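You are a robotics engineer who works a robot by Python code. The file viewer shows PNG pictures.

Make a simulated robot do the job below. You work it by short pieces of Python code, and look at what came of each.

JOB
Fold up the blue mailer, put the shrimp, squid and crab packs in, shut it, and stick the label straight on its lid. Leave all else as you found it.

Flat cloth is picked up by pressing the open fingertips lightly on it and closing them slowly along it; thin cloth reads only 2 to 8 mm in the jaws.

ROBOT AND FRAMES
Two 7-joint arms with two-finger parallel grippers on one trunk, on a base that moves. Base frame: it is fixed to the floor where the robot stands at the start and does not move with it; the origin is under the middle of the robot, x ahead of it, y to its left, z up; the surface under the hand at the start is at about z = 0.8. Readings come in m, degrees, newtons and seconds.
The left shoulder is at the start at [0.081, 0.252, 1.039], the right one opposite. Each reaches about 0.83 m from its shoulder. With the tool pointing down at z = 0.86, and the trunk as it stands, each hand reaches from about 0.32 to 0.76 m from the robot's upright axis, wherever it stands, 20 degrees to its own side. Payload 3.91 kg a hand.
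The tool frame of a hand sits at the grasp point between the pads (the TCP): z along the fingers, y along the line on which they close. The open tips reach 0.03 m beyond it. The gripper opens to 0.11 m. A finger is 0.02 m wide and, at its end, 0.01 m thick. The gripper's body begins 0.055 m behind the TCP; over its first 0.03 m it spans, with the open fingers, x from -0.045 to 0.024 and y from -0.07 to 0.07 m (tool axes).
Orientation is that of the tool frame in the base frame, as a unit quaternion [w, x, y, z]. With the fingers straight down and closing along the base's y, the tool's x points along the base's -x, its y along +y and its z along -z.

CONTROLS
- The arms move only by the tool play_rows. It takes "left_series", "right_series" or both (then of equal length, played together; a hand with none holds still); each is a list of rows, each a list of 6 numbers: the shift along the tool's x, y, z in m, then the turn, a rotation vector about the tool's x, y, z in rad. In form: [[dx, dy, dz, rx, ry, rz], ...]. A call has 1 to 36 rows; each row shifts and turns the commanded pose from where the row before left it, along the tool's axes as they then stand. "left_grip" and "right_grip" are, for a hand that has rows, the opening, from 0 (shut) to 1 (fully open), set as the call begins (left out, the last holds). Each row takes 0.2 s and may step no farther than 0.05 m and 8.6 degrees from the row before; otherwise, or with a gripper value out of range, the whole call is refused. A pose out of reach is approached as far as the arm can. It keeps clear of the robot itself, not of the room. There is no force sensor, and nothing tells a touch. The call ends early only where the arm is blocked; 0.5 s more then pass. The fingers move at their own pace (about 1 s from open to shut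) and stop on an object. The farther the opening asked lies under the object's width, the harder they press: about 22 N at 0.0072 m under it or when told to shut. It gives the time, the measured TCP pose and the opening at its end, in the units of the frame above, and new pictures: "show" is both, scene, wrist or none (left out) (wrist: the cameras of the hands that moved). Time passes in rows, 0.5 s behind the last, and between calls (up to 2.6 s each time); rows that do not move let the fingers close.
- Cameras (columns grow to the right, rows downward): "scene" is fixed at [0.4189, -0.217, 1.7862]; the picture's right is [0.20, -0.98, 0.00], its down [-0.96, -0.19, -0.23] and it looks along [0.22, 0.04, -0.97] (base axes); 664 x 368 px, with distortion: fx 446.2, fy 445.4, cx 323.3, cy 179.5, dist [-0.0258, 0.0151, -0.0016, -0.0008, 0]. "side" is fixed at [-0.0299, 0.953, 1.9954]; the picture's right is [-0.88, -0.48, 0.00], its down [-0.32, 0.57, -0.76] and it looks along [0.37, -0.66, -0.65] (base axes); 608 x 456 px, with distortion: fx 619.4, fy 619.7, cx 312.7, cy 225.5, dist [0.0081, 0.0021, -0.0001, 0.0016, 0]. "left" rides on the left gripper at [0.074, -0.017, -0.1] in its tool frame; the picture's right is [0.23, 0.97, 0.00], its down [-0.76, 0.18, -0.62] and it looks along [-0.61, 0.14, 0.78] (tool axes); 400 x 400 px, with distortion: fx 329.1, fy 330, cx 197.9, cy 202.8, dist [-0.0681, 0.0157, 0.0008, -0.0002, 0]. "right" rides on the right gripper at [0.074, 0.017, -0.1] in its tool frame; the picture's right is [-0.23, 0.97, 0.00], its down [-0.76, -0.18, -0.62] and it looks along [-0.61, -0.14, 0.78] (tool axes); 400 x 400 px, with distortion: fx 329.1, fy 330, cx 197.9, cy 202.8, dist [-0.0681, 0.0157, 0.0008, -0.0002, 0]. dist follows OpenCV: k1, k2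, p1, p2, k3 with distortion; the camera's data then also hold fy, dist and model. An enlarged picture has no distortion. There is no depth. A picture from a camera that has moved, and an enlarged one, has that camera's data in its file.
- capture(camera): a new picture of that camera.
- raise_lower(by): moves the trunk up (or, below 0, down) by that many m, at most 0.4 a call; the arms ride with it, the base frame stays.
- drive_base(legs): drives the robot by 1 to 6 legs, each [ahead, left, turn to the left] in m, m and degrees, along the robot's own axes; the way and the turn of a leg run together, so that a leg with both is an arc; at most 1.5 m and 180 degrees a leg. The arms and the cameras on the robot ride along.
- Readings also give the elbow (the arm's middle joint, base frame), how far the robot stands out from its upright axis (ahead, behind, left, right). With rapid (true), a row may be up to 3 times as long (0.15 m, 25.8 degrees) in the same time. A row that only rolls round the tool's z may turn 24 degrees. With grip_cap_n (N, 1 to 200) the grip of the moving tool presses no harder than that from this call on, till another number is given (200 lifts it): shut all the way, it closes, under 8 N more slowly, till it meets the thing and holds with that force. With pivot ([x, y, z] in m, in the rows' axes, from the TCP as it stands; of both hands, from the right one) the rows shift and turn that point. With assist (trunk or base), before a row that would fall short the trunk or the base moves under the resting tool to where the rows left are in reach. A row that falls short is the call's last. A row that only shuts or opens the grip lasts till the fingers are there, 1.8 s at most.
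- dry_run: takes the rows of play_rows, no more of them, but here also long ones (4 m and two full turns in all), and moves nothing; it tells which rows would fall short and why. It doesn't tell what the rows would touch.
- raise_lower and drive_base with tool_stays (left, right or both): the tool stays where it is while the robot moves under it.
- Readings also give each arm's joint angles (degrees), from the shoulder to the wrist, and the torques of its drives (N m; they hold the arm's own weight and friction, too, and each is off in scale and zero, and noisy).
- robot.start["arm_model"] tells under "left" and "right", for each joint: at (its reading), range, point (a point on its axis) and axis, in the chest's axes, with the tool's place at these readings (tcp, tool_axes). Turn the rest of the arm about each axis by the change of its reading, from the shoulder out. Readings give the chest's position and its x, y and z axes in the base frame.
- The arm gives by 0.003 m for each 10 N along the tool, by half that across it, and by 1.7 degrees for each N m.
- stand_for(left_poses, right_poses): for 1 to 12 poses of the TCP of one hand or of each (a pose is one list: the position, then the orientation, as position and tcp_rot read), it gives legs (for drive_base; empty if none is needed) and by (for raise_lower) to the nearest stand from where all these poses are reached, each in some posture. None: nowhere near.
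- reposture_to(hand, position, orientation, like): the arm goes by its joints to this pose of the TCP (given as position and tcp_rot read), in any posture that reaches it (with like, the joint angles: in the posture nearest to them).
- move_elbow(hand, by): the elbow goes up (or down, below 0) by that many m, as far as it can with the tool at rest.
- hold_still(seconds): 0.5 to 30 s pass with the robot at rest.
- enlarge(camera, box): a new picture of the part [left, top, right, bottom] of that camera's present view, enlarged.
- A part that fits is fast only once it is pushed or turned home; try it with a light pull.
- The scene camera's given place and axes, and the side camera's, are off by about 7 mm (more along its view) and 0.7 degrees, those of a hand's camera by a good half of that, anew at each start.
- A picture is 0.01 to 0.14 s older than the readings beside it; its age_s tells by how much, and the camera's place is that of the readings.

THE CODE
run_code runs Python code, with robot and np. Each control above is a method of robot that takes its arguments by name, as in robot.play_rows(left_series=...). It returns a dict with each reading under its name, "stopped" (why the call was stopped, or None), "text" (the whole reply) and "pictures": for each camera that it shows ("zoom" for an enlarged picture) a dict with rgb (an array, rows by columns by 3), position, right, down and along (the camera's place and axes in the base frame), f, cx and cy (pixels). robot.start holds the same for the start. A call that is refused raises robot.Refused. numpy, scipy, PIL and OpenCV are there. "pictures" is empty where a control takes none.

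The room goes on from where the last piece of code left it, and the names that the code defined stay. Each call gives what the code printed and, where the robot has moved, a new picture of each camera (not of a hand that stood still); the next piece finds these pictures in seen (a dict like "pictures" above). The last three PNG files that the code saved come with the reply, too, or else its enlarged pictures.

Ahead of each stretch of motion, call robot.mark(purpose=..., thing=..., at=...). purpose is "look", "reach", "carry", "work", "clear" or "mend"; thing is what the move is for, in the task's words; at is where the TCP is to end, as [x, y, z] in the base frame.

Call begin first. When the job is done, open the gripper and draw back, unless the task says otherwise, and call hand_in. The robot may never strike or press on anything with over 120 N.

Request:
begin()

```text
The code runs in /workdir/runs/start0.
clock: 0.0
left_position: [0.4953, 0.0563, 0.9814]
left_tcp_rot: [0.0, 0.0, 1.0, 0.0]
left_grip_width: 0.11
left_joint angles: [121.5, 16.7, -64.3, 94.9, 90.1, -115.2, 77.9]
left_joint torques: [18.14, 0.98, 5.56, 0.17, -0.18, 0.26, 0.17]
left_elbow: [0.4077, 0.3206, 1.0392]
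right_position: [0.346, -0.26, 0.9583]
right_tcp_rot: [0.0, 0.0, 1.0, 0.0]
right_grip_width: 0.1101
right_joint angles: [108.7, 58.8, -47.7, 138.0, 107.6, -115.2, 80.3]
right_joint torques: [13.37, 2.77, 5.98, -1.32, 0.02, 0.0, -0.1]
right_elbow: [0.2705, -0.525, 1.0072]
trunk travel left (down, up): [-0.3, 0.214]
robot x, y, heading: [0.0017, 0.0002, -0.3]
stands out: [0.541, 0.316, 0.393, 0.599]
chest position: [0.0629, 0.0009, 1.0505]
chest axes: [[0.8328, 0.0, -0.5536], [0.0, 1.0, 0.0], [0.5536, 0.0, 0.8328]]
at 0 s; pictures: scene, right, left, side
```

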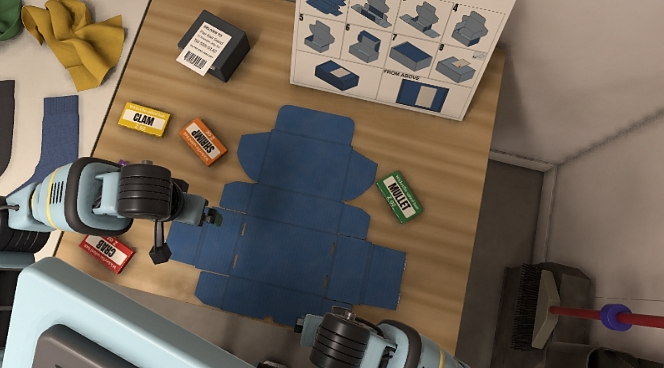

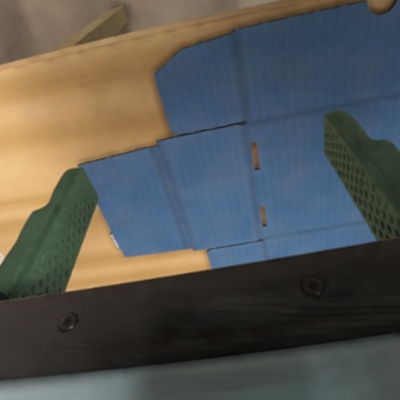

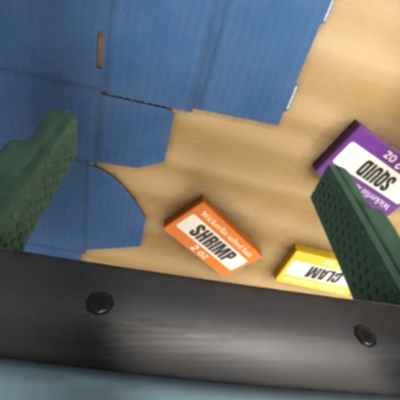

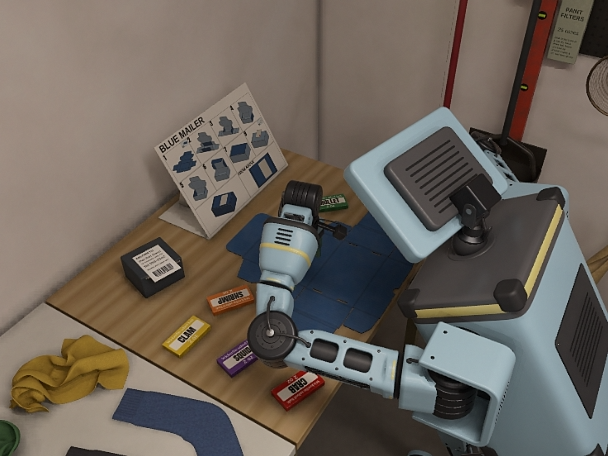

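```python
import numpy as np, cv2
from PIL import Image
print(robot.start.keys())
print(robot.start['arm_model'])
for k,v in robot.start['pictures'].items():
    print(k,{a:b for a,b in v.items() if a!='rgb'})
def zoom(cam,box,name):
    r=robot.enlarge(camera=cam,box=box)
    p=r['pictures']['zoom']
    Image.fromarray(p['rgb']).save(name)
    return p
z1=zoom('side',[145,75,295,245],'z1.png')
z2=zoom('scene',[285,0,520,125],'z2.png')
z3=zoom('scene',[160,95,420,340],'z3.png')
print({a:b for a,b in z3.items() if a!='rgb'},z3['rgb'].shape)
```

```text
dict_keys(['stopped', 'text', 'clock', 'left_position', 'left_tcp_rot', 'left_grip_width', 'left_joint angles', 'left_joint torques', 'left_elbow', 'right_position', 'right_tcp_rot', 'right_grip_width', 'right_joint angles', 'right_joint torques', 'right_elbow', 'trunk travel left (down, up)', 'robot x, y, heading', 'stands out', 'chest position', 'chest axes', 'pictures', 'arm_model'])
{'left': {'at': [121.53, 16.69, -64.32, 94.92, 90.1, -115.17, 77.87], 'range': [[-66.0, 170.0], [-23.0, 147.0], [-147.0, 147.0], [2.0, 144.0], [-164.0, 164.0], [-115.0, 115.0], [-172.0, 172.0]], 'point': [[0.02, 0.182, 0.0], [0.02, 0.252, 0.0], [0.1015, 0.2807, 0.05], [0.2915, 0.3217, 0.1819], [0.3085, 0.2411, 0.2433], [0.2926, 0.0563, 0.3394], [0.323, 0.0563, 0.2936]], 'axis': [[0.0, -1.0, 0.0], [-0.523, 0.0, 0.8523], [-0.8164, -0.2872, -0.5009], [0.5774, -0.415, -0.7031], [0.0759, 0.8847, -0.4599], [-0.8139, -0.2115, -0.5412], [-0.5536, -0.0003, 0.8328]], 'slides': [False, False, False, False, False, False, False], 'tcp': [0.3978, 0.0563, 0.1812], 'tool_axes': [[-0.8328, -0.0014, -0.5536], [-0.0013, 1.0, -0.0005], [0.5536, 0.0003, -0.8328]]}, 'right': {'at': [108.7, 58.8, -47.71, 138.0, 107.56, -115.17, 80.27], 'range': [[-66.0, 170.0], [-23.0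, 147.0], [-147.0, 147.0], [2.0, 144.0], [-164.0, 164.0], [-115.0, 115.0], [-172.0, 172.0]], 'point': [[0.02, -0.182, 0.0], [0.02, -0.252, 0.0], [0.069, -0.3374, 0.0166], [0.1948, -0.5252, 0.0805], [0.2026, -0.4461, 0.1457], [0.1801, -0.2597, 0.2374], [0.2105, -0.2598, 0.1915]], 'axis': [[0.0, -1.0, 0.0], [0.3206, 0.0, -0.9472], [0.4907, -0.8553, 0.1661], [-0.7823, -0.3486, 0.5162], [-0.108, 0.8921, 0.4388], [0.8209, -0.169, 0.5455], [0.5535, 0.0, -0.8329]], 'slides': [False, False, False, False, False, False, False], 'tcp': [0.2852, -0.2598, 0.0791], 'tool_axes': [[-0.8329, 0.0001, -0.5535], [0.0001, 1.0, 0.0], [0.5535, 0.0, -0.8329]]}}
scene {'position': array([ 0.4189, -0.217 ,  1.7862]), 'right': array([ 0.196 , -0.9806,  0.    ]), 'down': array([-0.9551, -0.1908, -0.2268]), 'along': array([ 0.2224,  0.0444, -0.9739]), 'f': 446.2, 'cx': 323.3, 'cy': 179.5, 'fy': 445.4, 'dist': array([-0.0258,  0.0151, -0.0016, -0.0008,  0.    ]), 'model': 'radial', 'age_s': 0.073}
right {'position': array([ 0.2718, -0.2431,  1.0581]), 'right': array([0.2264, 0.974 , 0.001 ]), 'down': array([ 0.7615, -0.1776,  0.6234]), 'along': array([ 0.6074, -0.1404, -0.7818]), 'f': 329.1, 'cx': 197.9, 'cy': 202.8, 'fy': 330.0, 'dist': array([-0.0681,  0.0157,  0.0008, -0.0002,  0.    ]), 'model': 'radial', 'age_s': 0.028}
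left {'position': array([0.4229, 0.0406, 1.0801]), 'right': array([-2.281e-01,  9.736e-01,  8.000e-04]), 'down': array([0.7618, 0.178 , 0.6228]), 'along': array([ 0.6063,  0.1427, -0.7824]), 'f': 329.1, 'cx': 197.9, 'cy': 202.8, 'fy': 330.0, 'dist': array([-0.0681,  0.0157,  0.0008, -0.0002,  0.    ]), 'model': 'radial', 'age_s': 0.016}
side {'position': array([-0.0299,  0.953 ,  1.9954]), 'right': array([-0.8754, -0.4833,  0.    ]), 'down': array([-0.3153,  0.571 , -0.758 ]), 'along': array([ 0.3663, -0.6636, -0.6523]), 'f': 619.4, 'cx': 312.7, 'cy': 225.5, 'fy': 619.7, 'dist': array([ 0.0081,  0.0021, -0.0001,  0.0016,  0.    ]), 'model': 'radial', 'age_s': 0.088}
{'position': array([ 0.4189, -0.217 ,  1.7862]), 'right': array([ 0.196 , -0.9806,  0.    ]), 'down': array([-0.9551, -0.1908, -0.2268]), 'along': array([ 0.2224,  0.0444, -0.9739]), 'f': 669.7, 'cx': 382.2, 'cy': 127.1, 'age_s': 0.073} (370, 664, 3)
at 0 s; pictures: z1.png, z2.png, z3.png
```

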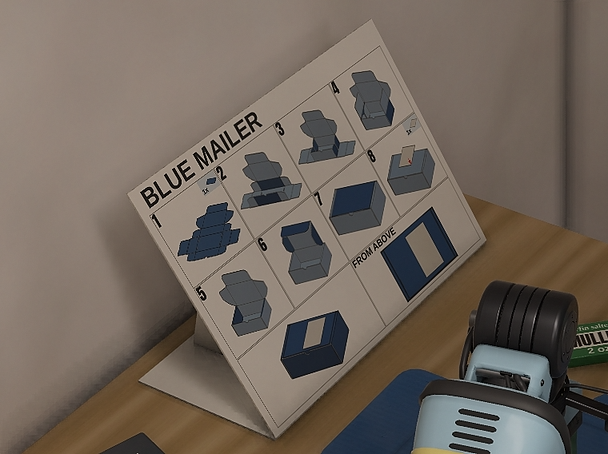

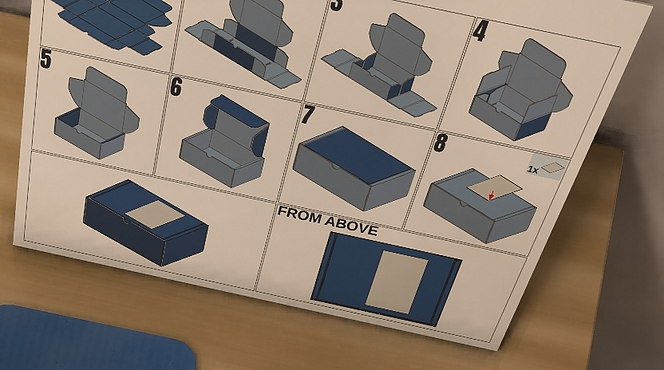

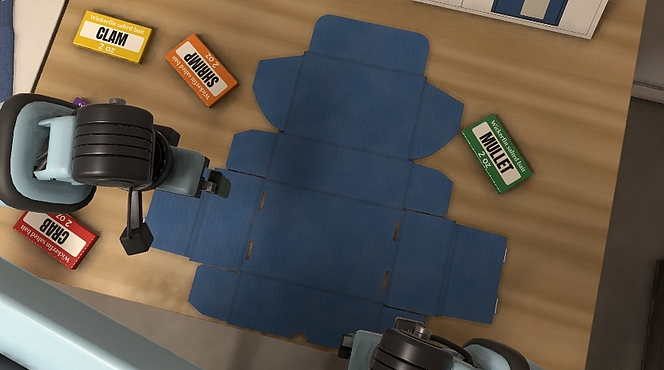

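```python
z1=zoom('side',[150,95,235,185],'z1.png')
z2=zoom('side',[200,85,285,165],'z2.png')
z3=zoom('side',[180,145,285,230],'z3.png')
```

```text
at 0 s; pictures: z1.png, z2.png, z3.png
```

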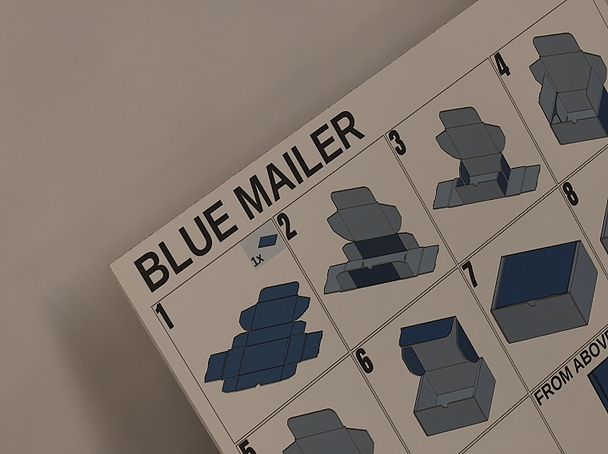

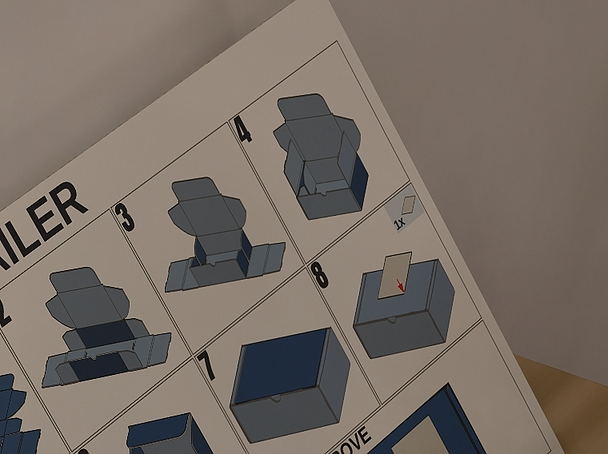

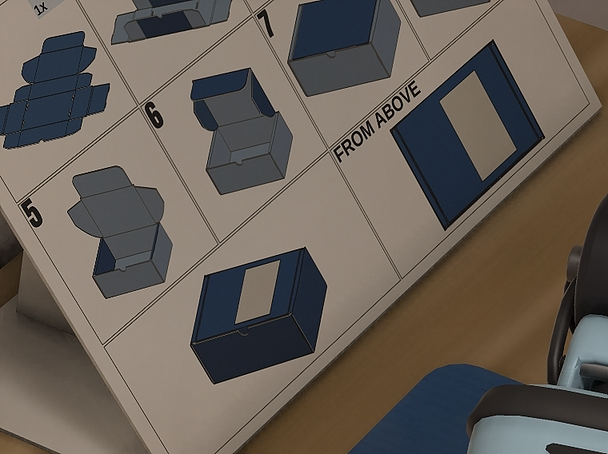

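```python
z1=zoom('scene',[290,0,400,65],'z1.png')
z2=zoom('scene',[390,0,510,70],'z2.png')
z3=zoom('scene',[160,5,280,85],'z3.png')
```

```text
at 0 s; pictures: z1.png, z2.png, z3.png
```

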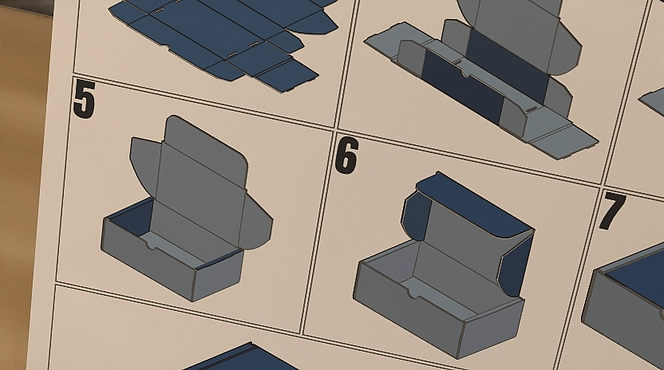

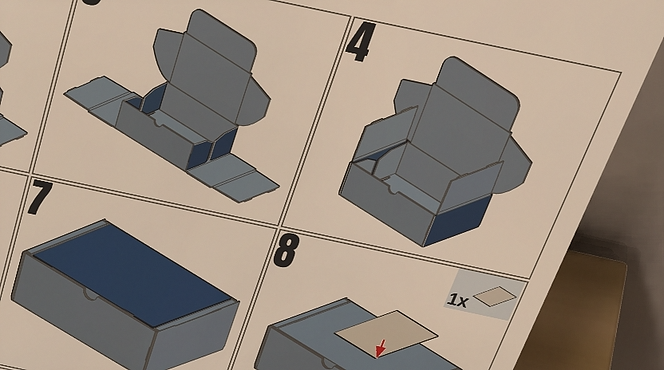

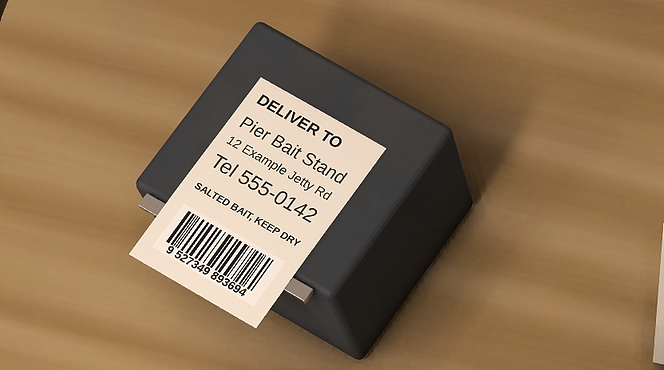

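```python
from scipy.spatial.transform import Rotation as Rot
def ray(p,u,v):
    fx=p['f']; fy=p.get('fy',fx)
    if 'dist' in p and p.get('dist') is not None:
        K=np.array([[fx,0,p['cx']],[0,fy,p['cy']],[0,0,1]])
        xy=cv2.undistortPoints(np.array([[[u,v]]],float),K,np.array(p['dist'],float))[0,0]
    else:
        xy=np.array([(u-p['cx'])/fx,(v-p['cy'])/fy])
    d=np.array(p['along'])+xy[0]*np.array(p['right'])+xy[1]*np.array(p['down'])
    return np.array(p['position']),d/np.linalg.norm(d)
def onz(p,u,v,z):
    o,d=ray(p,u,v); return o+d*(z-o[2])/d[2]
def proj(p,X):
    X=np.atleast_2d(np.array(X,float))-np.array(p['position'])
    x=X@np.array(p['right']);y=X@np.array(p['down']);z=X@np.array(p['along'])
    x=x/z;y=y/z
    if 'dist' in p and p.get('dist') is not None:
        k1,k2,p1,p2,k3=p['dist']; r2=x*x+y*y
        f=1+k1*r2+k2*r2*r2+k3*r2**3
        x,y=x*f+2*p1*x*y+p2*(r2+2*x*x), y*f+p1*(r2+2*y*y)+2*p2*x*y
    return np.stack([p['f']*x+p['cx'],p.get('fy',p['f'])*y+p['cy']],1)
def tri(*obs):
    A=np.zeros((3,3));b=np.zeros(3);R=[]
    for p,u,v in obs:
        o,d=ray(p,u,v);M=np.eye(3)-np.outer(d,d);A+=M;b+=M@o;R.append((o,M))
    X=np.linalg.solve(A,b)
    return X,[round(float(np.linalg.norm(M@(X-o))),4) for o,M in R]
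def topview(p,z,xr,yr,s=2000,grid=0.05):
    H=int((xr[1]-xr[0])*s);W=int((yr[1]-yr[0])*s)
    xs=xr[1]-(np.arange(H)+0.0)/s; ys=yr[1]-(np.arange(W)+0.0)/s
    XX,YY=np.meshgrid(xs,ys,indexing='ij')
    uv=proj(p,np.stack([XX.ravel(),YY.ravel(),np.full(XX.size,z)],1)).astype(np.float32)
    im=cv2.remap(p['rgb'],uv[:,0].reshape(H,W),uv[:,1].reshape(H,W),cv2.INTER_CUBIC)
    if grid:
        for x in np.arange(np.ceil(xr[0]/grid)*grid,xr[1],grid):
            r=int(round((xr[1]-x)*s)); cv2.line(im,(0,r),(12,r),(255,255,0),1); cv2.putText(im,'%.2f'%x,(14,r+4),0,0.4,(255,255,0),1)
        for y in np.arange(np.ceil(yr[0]/grid)*grid,yr[1],grid):
            c=int(round((yr[1]-y)*s)); cv2.line(im,(c,0),(c,12),(255,255,0),1); cv2.putText(im,'%.2f'%y,(c-18,24),0,0.4,(255,255,0),1)
    return im
def save(im,name,gain=1.0):
    Image.fromarray(np.clip(im.astype(float)*gain,0,255).astype(np.uint8)).save(name)
S0=robot.start['pictures']
zA=zoom('scene',[160,170,300,330],'z1.png')
zB=zoom('scene',[280,195,420,335],'z2.png')
zC=zoom('scene',[225,95,390,215],'z3.png')
for z,n in ((zA,'z1.png'),(zB,'z2.png'),(zC,'z3.png')): save(z['rgb'],n,1.5)
```

```text
at 0 s; pictures: z1.png, z2.png, z3.png
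```

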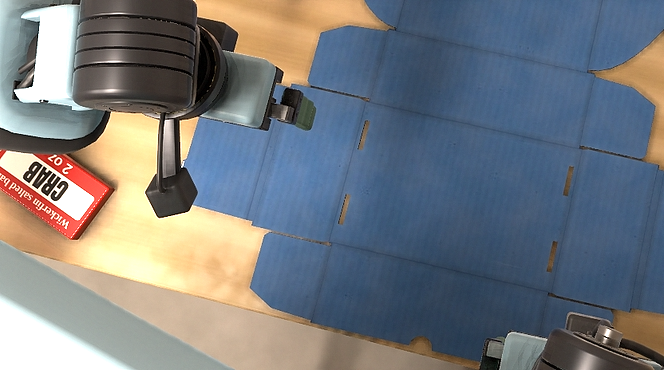

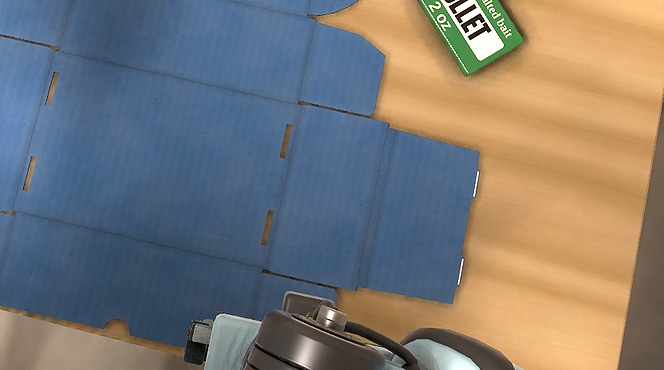

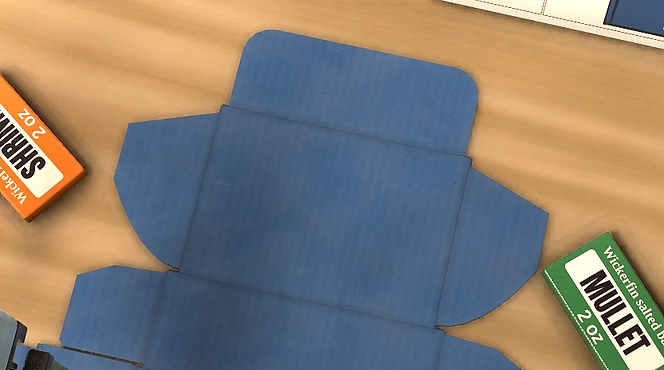

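```python
zD=zoom('scene',[150,90,420,340],'z1.png')
t=topview(zD,0.8,(0.3,0.85),(-0.42,0.2),s=1600)
save(t,'t1.png',1.4)
zR=zoom('right',[0,0,400,400],'z2.png'); zL=zoom('left',[0,0,400,400],'z2.png')
print(zR['rgb'].shape)
save(topview(S0['right'],0.8,(0.3,0.85),(-0.42,0.2),s=1600),'t2.png')
save(topview(S0['left'],0.8,(0.3,0.85),(-0.42,0.2),s=1600),'t3.png')
```

```text
(400, 400, 3)
at 0 s; pictures: z2.png, t2.png, t3.png
```

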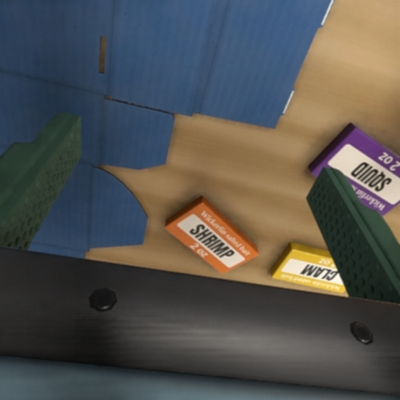

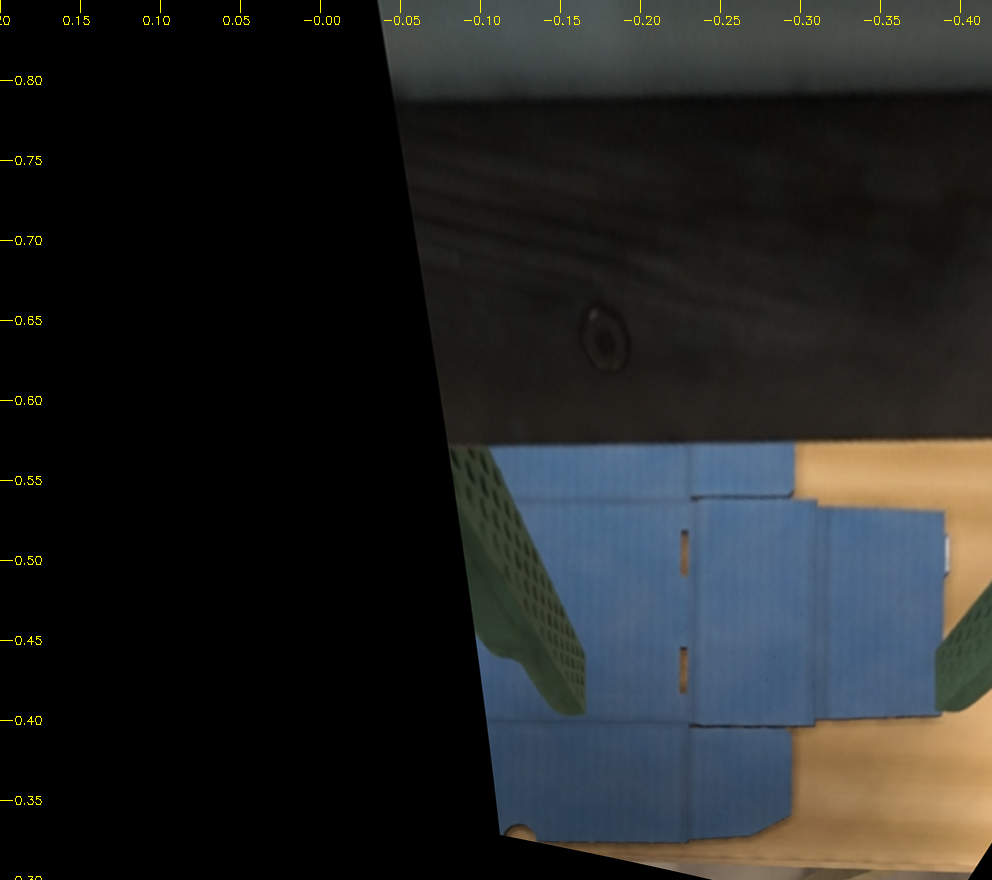

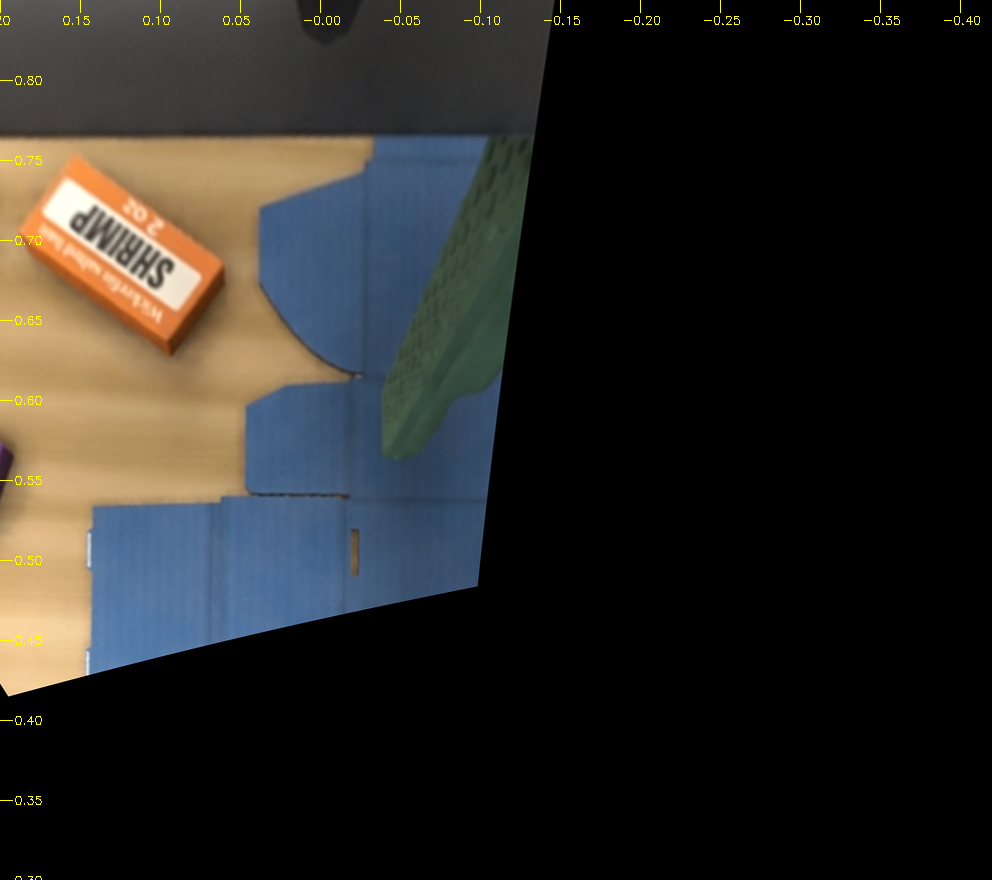

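View /workdir/runs/start0/t1.png

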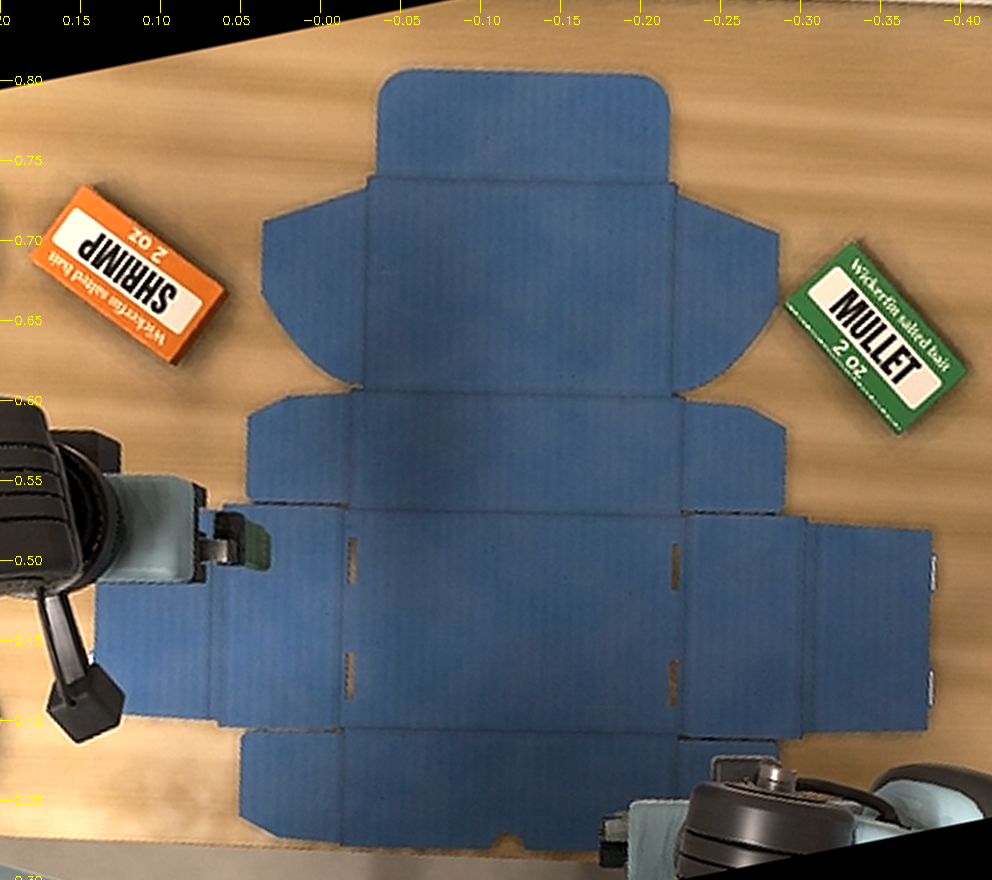

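```python
za=zoom('right',[60,120,220,280],'z1.png')
zb=zoom('right',[140,0,300,160],'z2.png')
zc=zoom('left',[190,0,350,160],'z3.png')
for z,n in ((za,'z1.png'),(zb,'z2.png'),(zc,'z3.png')): save(cv2.resize(z['rgb'],None,fx=2,fy=2,interpolation=cv2.INTER_CUBIC),n)
```

```text
at 0 s; pictures: z1.png, z2.png, z3.png
```

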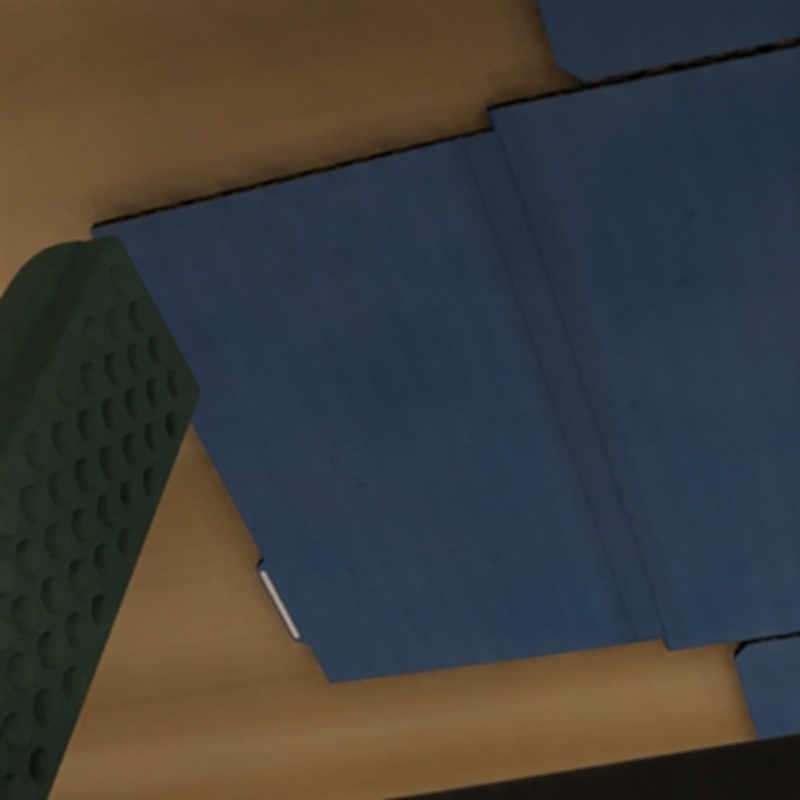

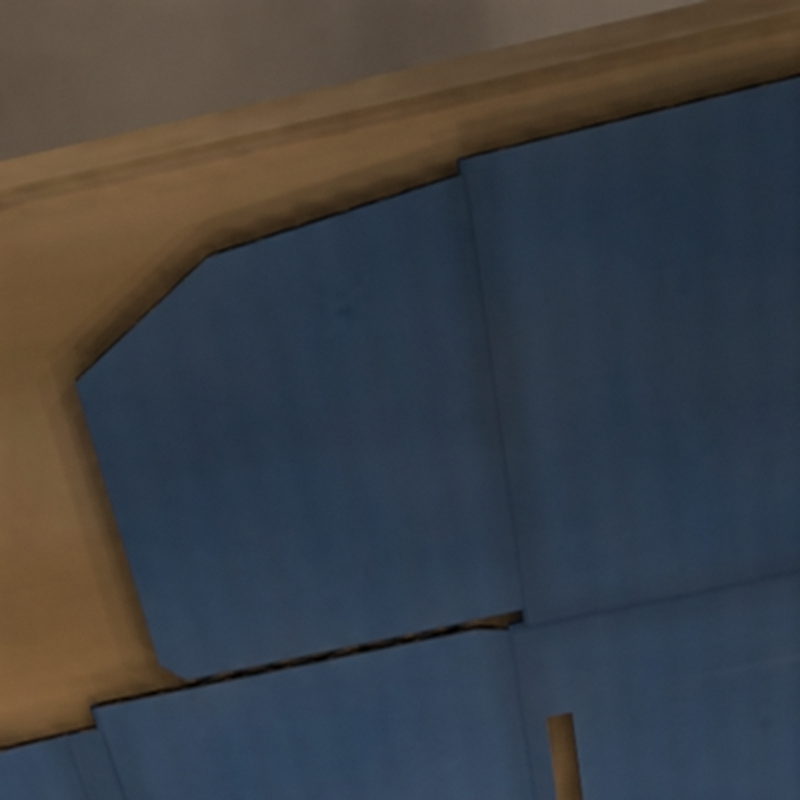

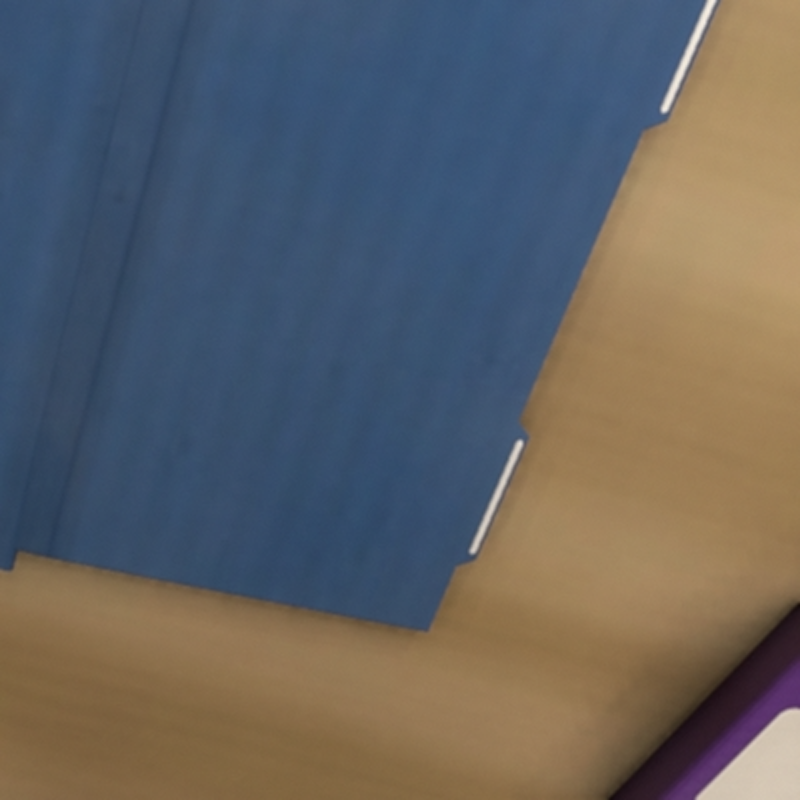

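```python
za=zoom('side',[215,200,315,290],'z1.png')
zb=zoom('side',[290,260,400,345],'z2.png')
zc=zoom('side',[315,190,425,290],'z3.png')
for z,n in ((za,'z1.png'),(zb,'z2.png'),(zc,'z3.png')): save(cv2.resize(z['rgb'],None,fx=1.5,fy=1.5,interpolation=cv2.INTER_CUBIC),n,2.0)
```

```text
at 0 s; pictures: z1.png, z2.png, z3.png
```

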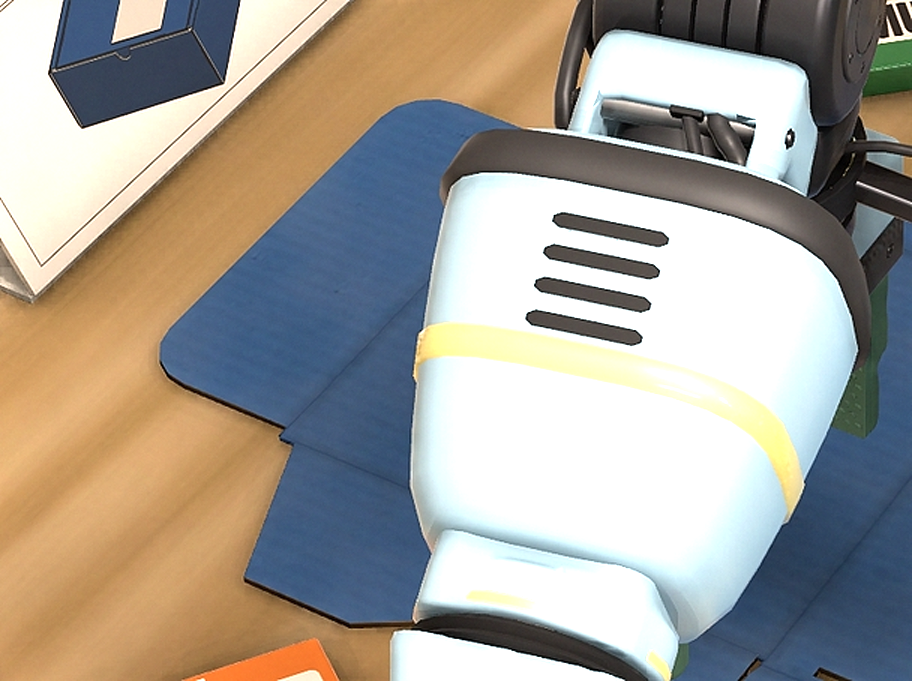

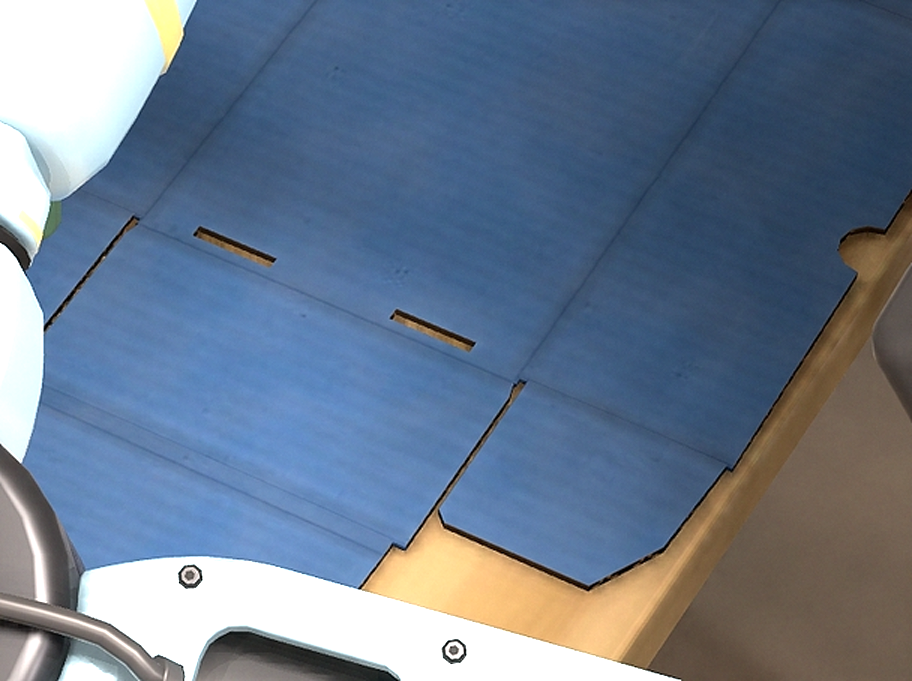

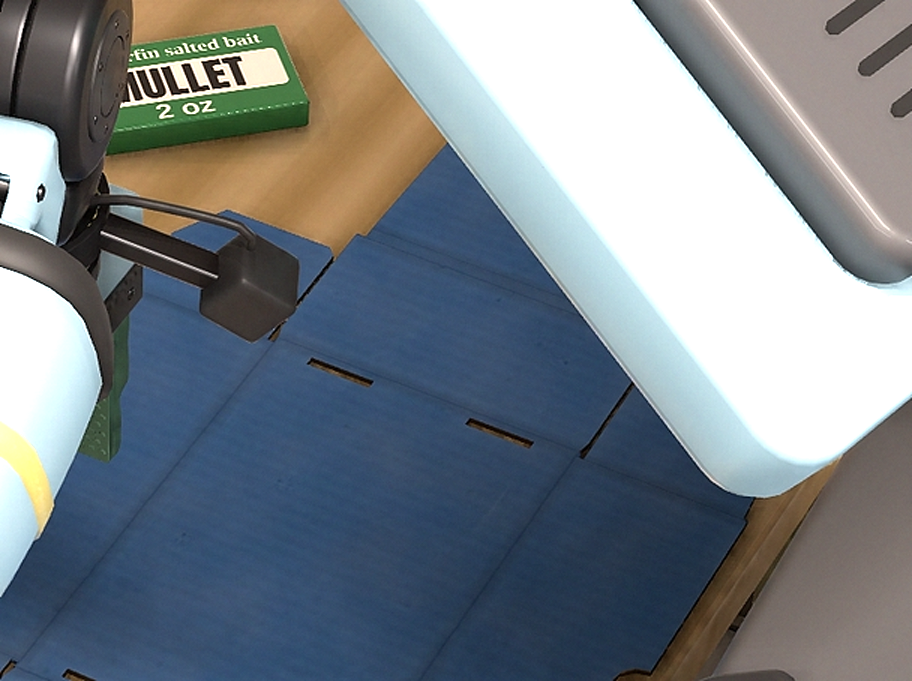

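```python
SZ={'scene':(664,368),'side':(608,456),'left':(400,400),'right':(400,400)}
def cap(cam): return robot.capture(camera=cam)['pictures'][cam]
def tiles(cam,box,k=4):
    W,H=SZ[cam]; w,h=W/k,H/k; out=[]
    l,t,r,b=box
    nx=max(1,int(np.ceil((r-l)/(w*0.9)))); ny=max(1,int(np.ceil((b-t)/(h*0.9))))
    for i in range(nx):
        for j in range(ny):
            cx=l+(i+.5)*(r-l)/nx; cy=t+(j+.5)*(b-t)/ny
            x0=min(max(cx-w/2,0),W-w); y0=min(max(cy-h/2,0),H-h)
            out.append(robot.enlarge(camera=cam,box=[int(x0),int(y0),int(x0+w),int(y0+h)])['pictures']['zoom'])
    return out
def mosaic(ts,z,xr,yr,s=2000,grid=0.05):
    H=int((xr[1]-xr[0])*s);W=int((yr[1]-yr[0])*s)
    xs=xr[1]-np.arange(H)/s; ys=yr[1]-np.arange(W)/s
    XX,YY=np.meshgrid(xs,ys,indexing='ij'); P=np.stack([XX.ravel(),YY.ravel(),np.full(XX.size,z)],1)
    acc=np.zeros((H,W,3));wt=np.zeros((H,W))
    for p in ts:
        uv=proj(p,P).astype(np.float32);u=uv[:,0].reshape(H,W);v=uv[:,1].reshape(H,W)
        h,w=p['rgb'].shape[:2]
        m=np.clip(np.minimum(np.minimum(u,w-1-u),np.minimum(v,h-1-v)),0,40)
        im=cv2.remap(p['rgb'],u,v,cv2.INTER_CUBIC).astype(float)
        acc+=im*m[...,None];wt+=m
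    im=(acc/np.maximum(wt,1e-6)[...,None]).astype(np.uint8).copy()
    if grid:
        for x in np.arange(np.ceil(xr[0]/grid)*grid,xr[1],grid):
            r=int(round((xr[1]-x)*s)); cv2.line(im,(0,r),(12,r),(255,255,0),1); cv2.putText(im,'%.2f'%x,(14,r+4),0,0.4,(255,255,0),1)
        for y in np.arange(np.ceil(yr[0]/grid)*grid,yr[1],grid):
            c=int(round((yr[1]-y)*s)); cv2.line(im,(c,0),(c,12),(255,255,0),1); cv2.putText(im,'%.2f'%y,(c-18,24),0,0.4,(255,255,0),1)
    return im
T0={}
T0['scene']=tiles('scene',[70,0,500,345],5)
T0['side']=tiles('side',[110,150,425,420],5)
T0['left']=tiles('left',[0,0,400,320],3)
T0['right']=tiles('right',[0,0,400,300],3)
XR=(0.30,0.82);YR=(-0.41,0.17)
save(mosaic(T0['scene'],0.805,XR,YR),'t1.png',1.4)
save(mosaic(T0['side'],0.805,XR,YR),'t2.png',1.8)
a=mosaic(T0['left'],0.805,XR,YR); b=mosaic(T0['right'],0.805,XR,YR)
a[:,560:]=b[:,560:]
save(a,'t3.png',1.4)
```

```text
at 0 s; pictures: t1.png, t2.png, t3.png
```

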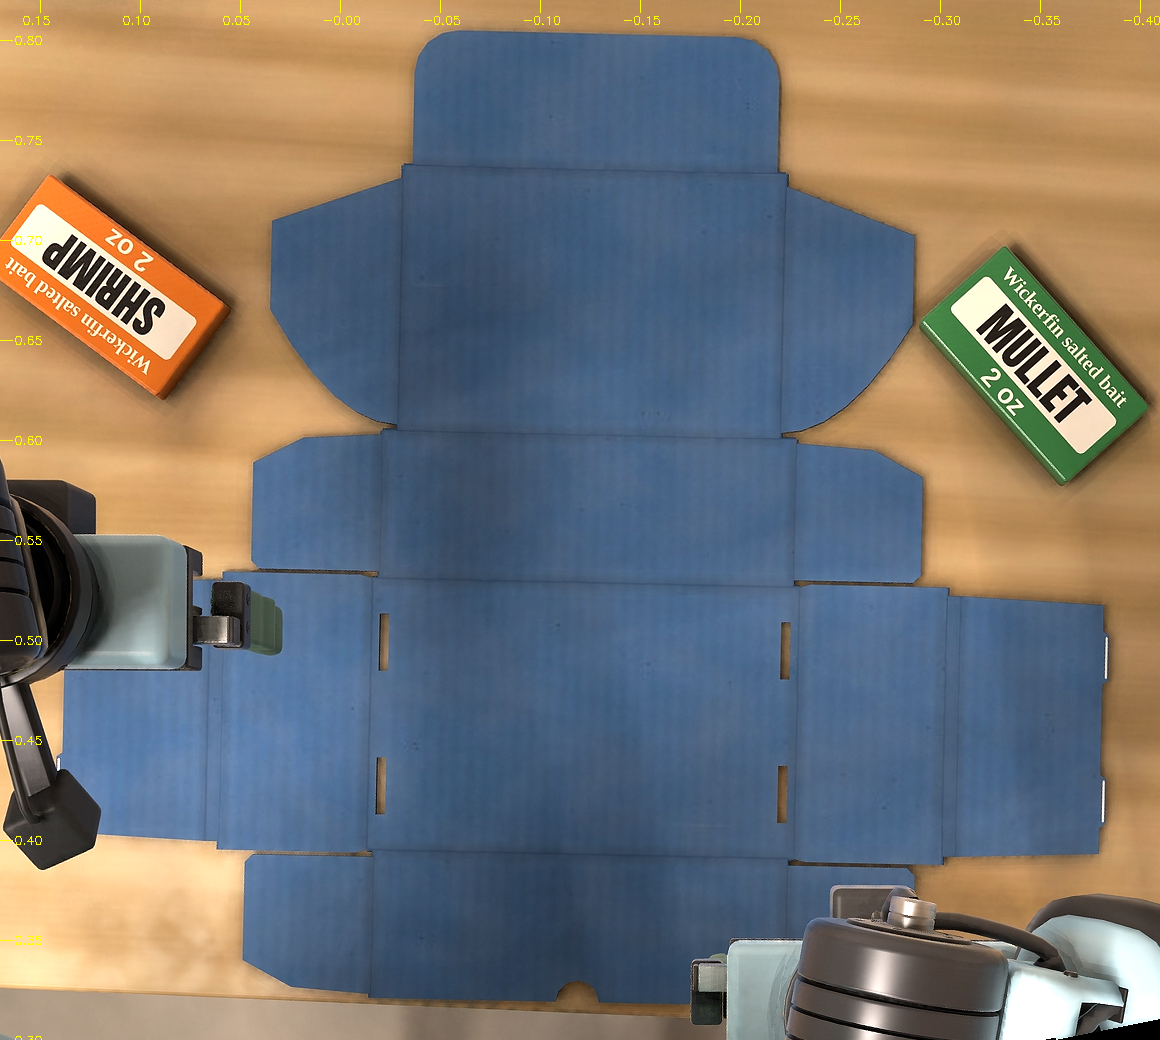

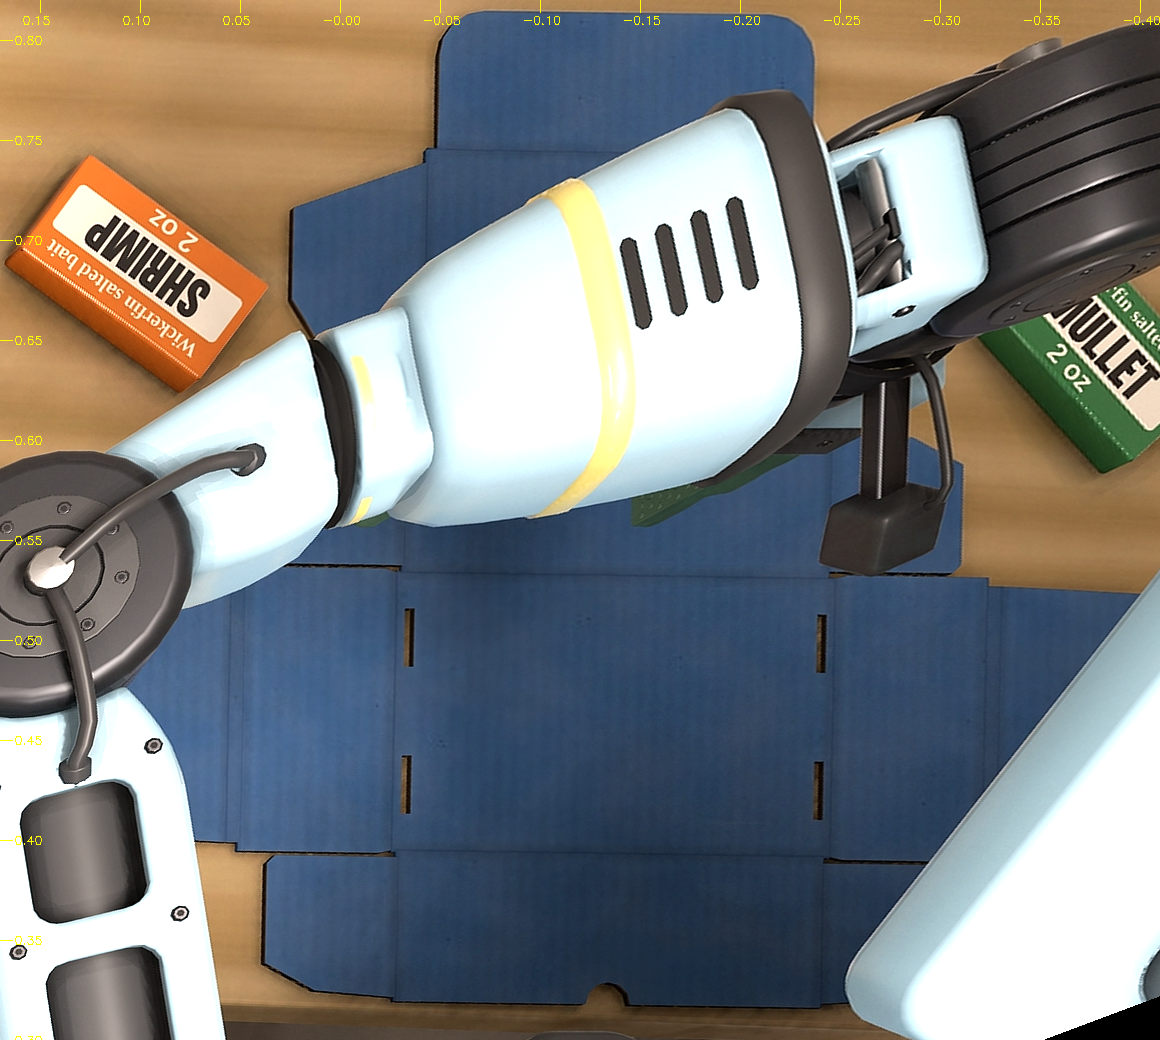

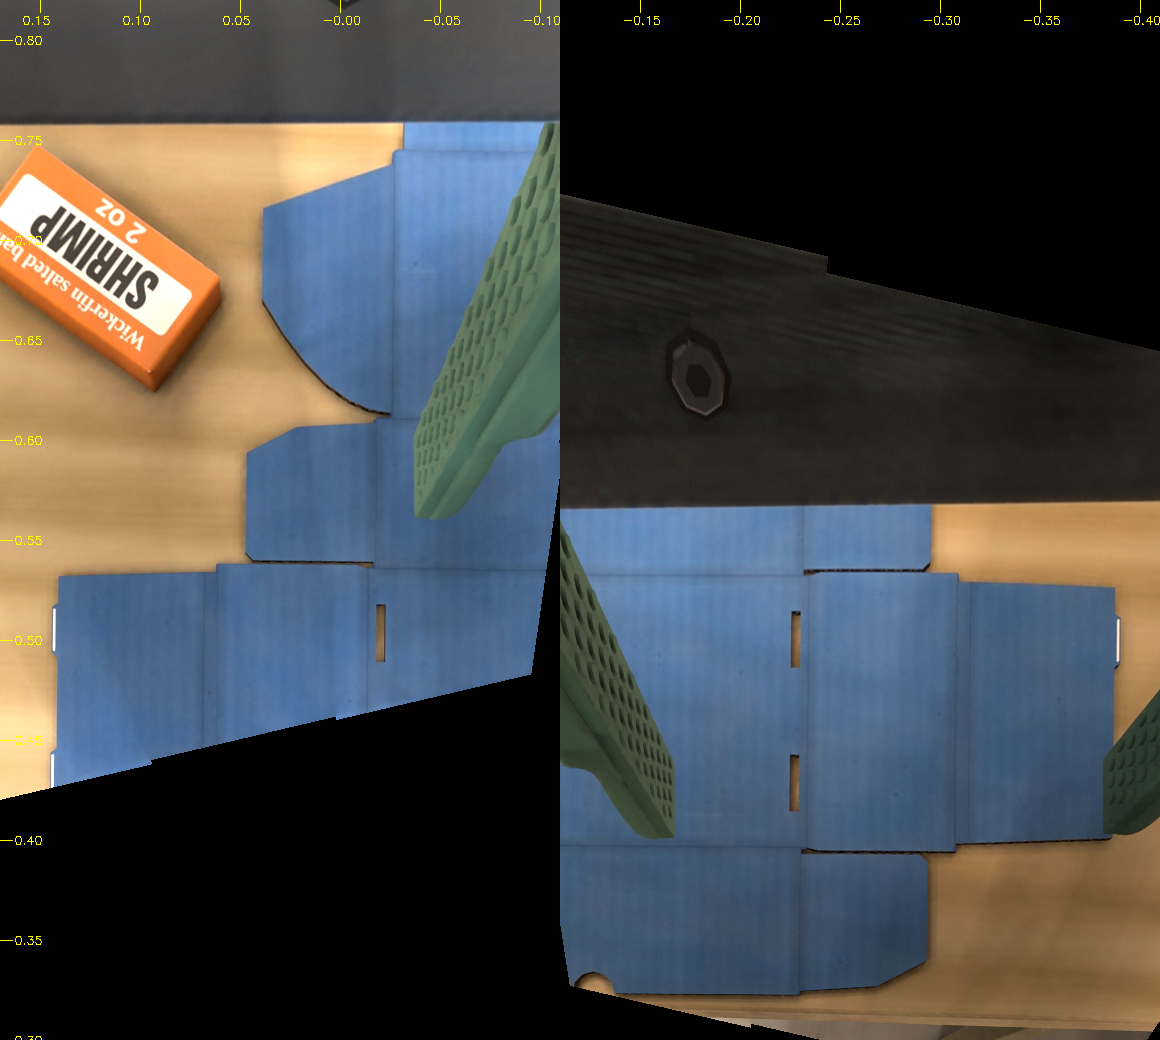

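```python
from scipy.optimize import least_squares
def mpt(c,r,z=0.805,XR=XR,YR=YR,s=2000): return np.array([XR[1]-r/s,YR[1]-c/s,z])
picks={'scene':dict(A=(402,164),B=(272,221),C=(271,310),D=(254,463),E=(304,437),F=(223,571),G=(384,642),H=(381,786),I=(785,650.5),J=(782.5,794),K=(949,588),L=(1104,605),M=(1099,854),N=(943,865),O=(369,997),P=(243,959),Q=(217,849),R=(577,981),S=(923,477)),
'side':dict(A=(426,149),B=(293,209),C=(291,300),G=(409.5,637.5),H=(406,785),I=(821.5,643.5),J=(818.5,791),K=(988,577),O=(394,1000),P=(265,963),Q=(237,851),R=(606,983),S=(963,463)),
'left':dict(A=(394,150),B=(263,208),C=(262,300),D=(247,453),E=(297,427),F=(217,564),G=(380.5,633)),
'right':dict(I=(796,640),J=(794.5,783),K=(958,573),L=(1115,588),M=(1112,838),N=(955,851),R=(594,972))}
def camR(p): 
    R=np.stack([p['right'],p['down'],p['along']],1); U,_,V=np.linalg.svd(R); return U@V
OBS=[]  # cam, pos, R, name, dir in cam frame, sigma(rad)
def addobs(cam,p,name,X=None,uv=None,sig=None):
    R=camR(p);o=np.array(p['position'])
    d=(X-o) if X is not None else ray(p,*uv)[1]
    dc=R.T@d; dc=dc/dc[2]
    OBS.append((cam,o,R,name,dc[:2],sig or {'scene':0.0006,'side':0.0005,'left':0.003,'right':0.003}[cam]))
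for cam,d in picks.items():
    for n,(c,r) in d.items(): addobs(cam,T0[cam][0],'b'+n,X=mpt(c,r))
CAMS=['scene','side','left','right']
CAL={c:np.zeros(6) for c in CAMS}
KNOWN={}
def bundle(verbose=True):
    names=sorted({o[3] for o in OBS if o[3] not in KNOWN})
    idx={n:i for i,n in enumerate(names)}
    P0=[]
    for n in names:
        os_=[o for o in OBS if o[3]==n]
        if n[0]=='b' or len(os_)<2:
            o=os_[0]; d=o[2]@np.r_[o[4],1]; P0.append(o[1]+d*(0.805-o[1][2])/d[2])
        else:
            A=np.zeros((3,3));b=np.zeros(3)
            for o in os_:
                d=o[2]@np.r_[o[4],1];d/=np.linalg.norm(d);M=np.eye(3)-np.outer(d,d);A+=M;b+=M@o[1]
            P0.append(np.linalg.solve(A,b))
    x0=np.r_[np.zeros(24),0.805,np.ravel(P0)]
    def res(x):
        r=[];P=x[25:].reshape(-1,3)
        dR={c:Rot.from_rotvec(x[6*i+3:6*i+6]).as_matrix() for i,c in enumerate(CAMS)}
        for cam,o,R,n,dc,sig in OBS:
            i=CAMS.index(cam)
            X=KNOWN[n] if n in KNOWN else P[idx[n]]
            q=(R@dR[cam]).T@(X-(o+R@x[6*i:6*i+3]))
            r+=list((q[:2]/q[2]-dc)/sig)
        for i,c in enumerate(CAMS):
            k=1 if i<2 else 0.6
            r+=list(x[6*i:6*i+3]/(np.array([0.005,0.005,0.008])*k))+list(x[6*i+3:6*i+6]/(np.radians(0.5)*k))
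        for n in names:
            if n[0]=='b': r.append((P[idx[n],2]-x[24])/0.0004)
        return np.array(r)
    s=least_squares(res,x0,x_scale=0.001,loss='soft_l1',f_scale=2)
    cov=np.linalg.inv(s.jac.T@s.jac)
    for i,c in enumerate(CAMS):
        CAL[c]=s.x[6*i:6*i+6]
        if verbose: print(c,np.round(CAL[c][:3]*1000,1),np.round(np.degrees(CAL[c][3:]),2))
    print('ztop',s.x[24],'+-',np.sqrt(cov[24,24]),'rms',np.sqrt(np.mean(s.fun**2)))
    return {n:s.x[25:].reshape(-1,3)[idx[n]] for n in names},s
np.set_printoptions(precision=4,suppress=True,linewidth=150)
PT,s=bundle()
for n,v in PT.items(): print(n,v)
def fix(cam,p):
    q=dict(p);R=camR(p);R2=R@Rot.from_rotvec(CAL[cam][3:]).as_matrix()
    q['position']=np.array(p['position'])+R@CAL[cam][:3];q['right'],q['down'],q['along']=R2.T
    return q
za=zoom('left',[0,100,134,234],'z1.png');zb=zoom('left',[266,140,400,274],'z2.png');zc=zoom('scene',[180,190,250,240],'z3.png')
```

```text
scene [ 1.  -3.1 -9.8] [ 0.23  0.05 -0.61]
side [-1.6 -1.8  4.5] [-0.43 -0.26 -0.17]
left [-0.9 -1.4  1.7] [ 0.09 -0.02 -0.01]
right [ 1.4 -1.5 -2.5] [0.2  0.08 0.2 ]
ztop 0.8008506048390651 +- 0.003862742799846563 rms 0.29145146363401037
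bA [ 0.7466 -0.0282  0.8009]
bB [0.7169 0.0375 0.8009]
bC [0.6716 0.0377 0.8008]
bD [0.594  0.0454 0.8009]
bE [0.6074 0.0202 0.8008]
bF [0.5388 0.0605 0.8008]
bG [ 0.5038 -0.0217  0.8009]
bH [ 0.4306 -0.0209  0.8009]
bI [ 0.5014 -0.2252  0.8009]
bJ [ 0.4285 -0.2245  0.8009]
bK [ 0.5343 -0.3078  0.8009]
bL [ 0.5263 -0.3869  0.8009]
bM [ 0.3998 -0.3855  0.8009]
bN [ 0.3935 -0.3062  0.8009]
bO [ 0.3237 -0.0159  0.8008]
bP [0.3421 0.0481 0.8008]
bQ [0.3978 0.0621 0.8008]
bR [ 0.3327 -0.1213  0.8007]
bS [ 0.5905 -0.2943  0.8009]
at 0 s; pictures: z1.png, z2.png, z3.png
```

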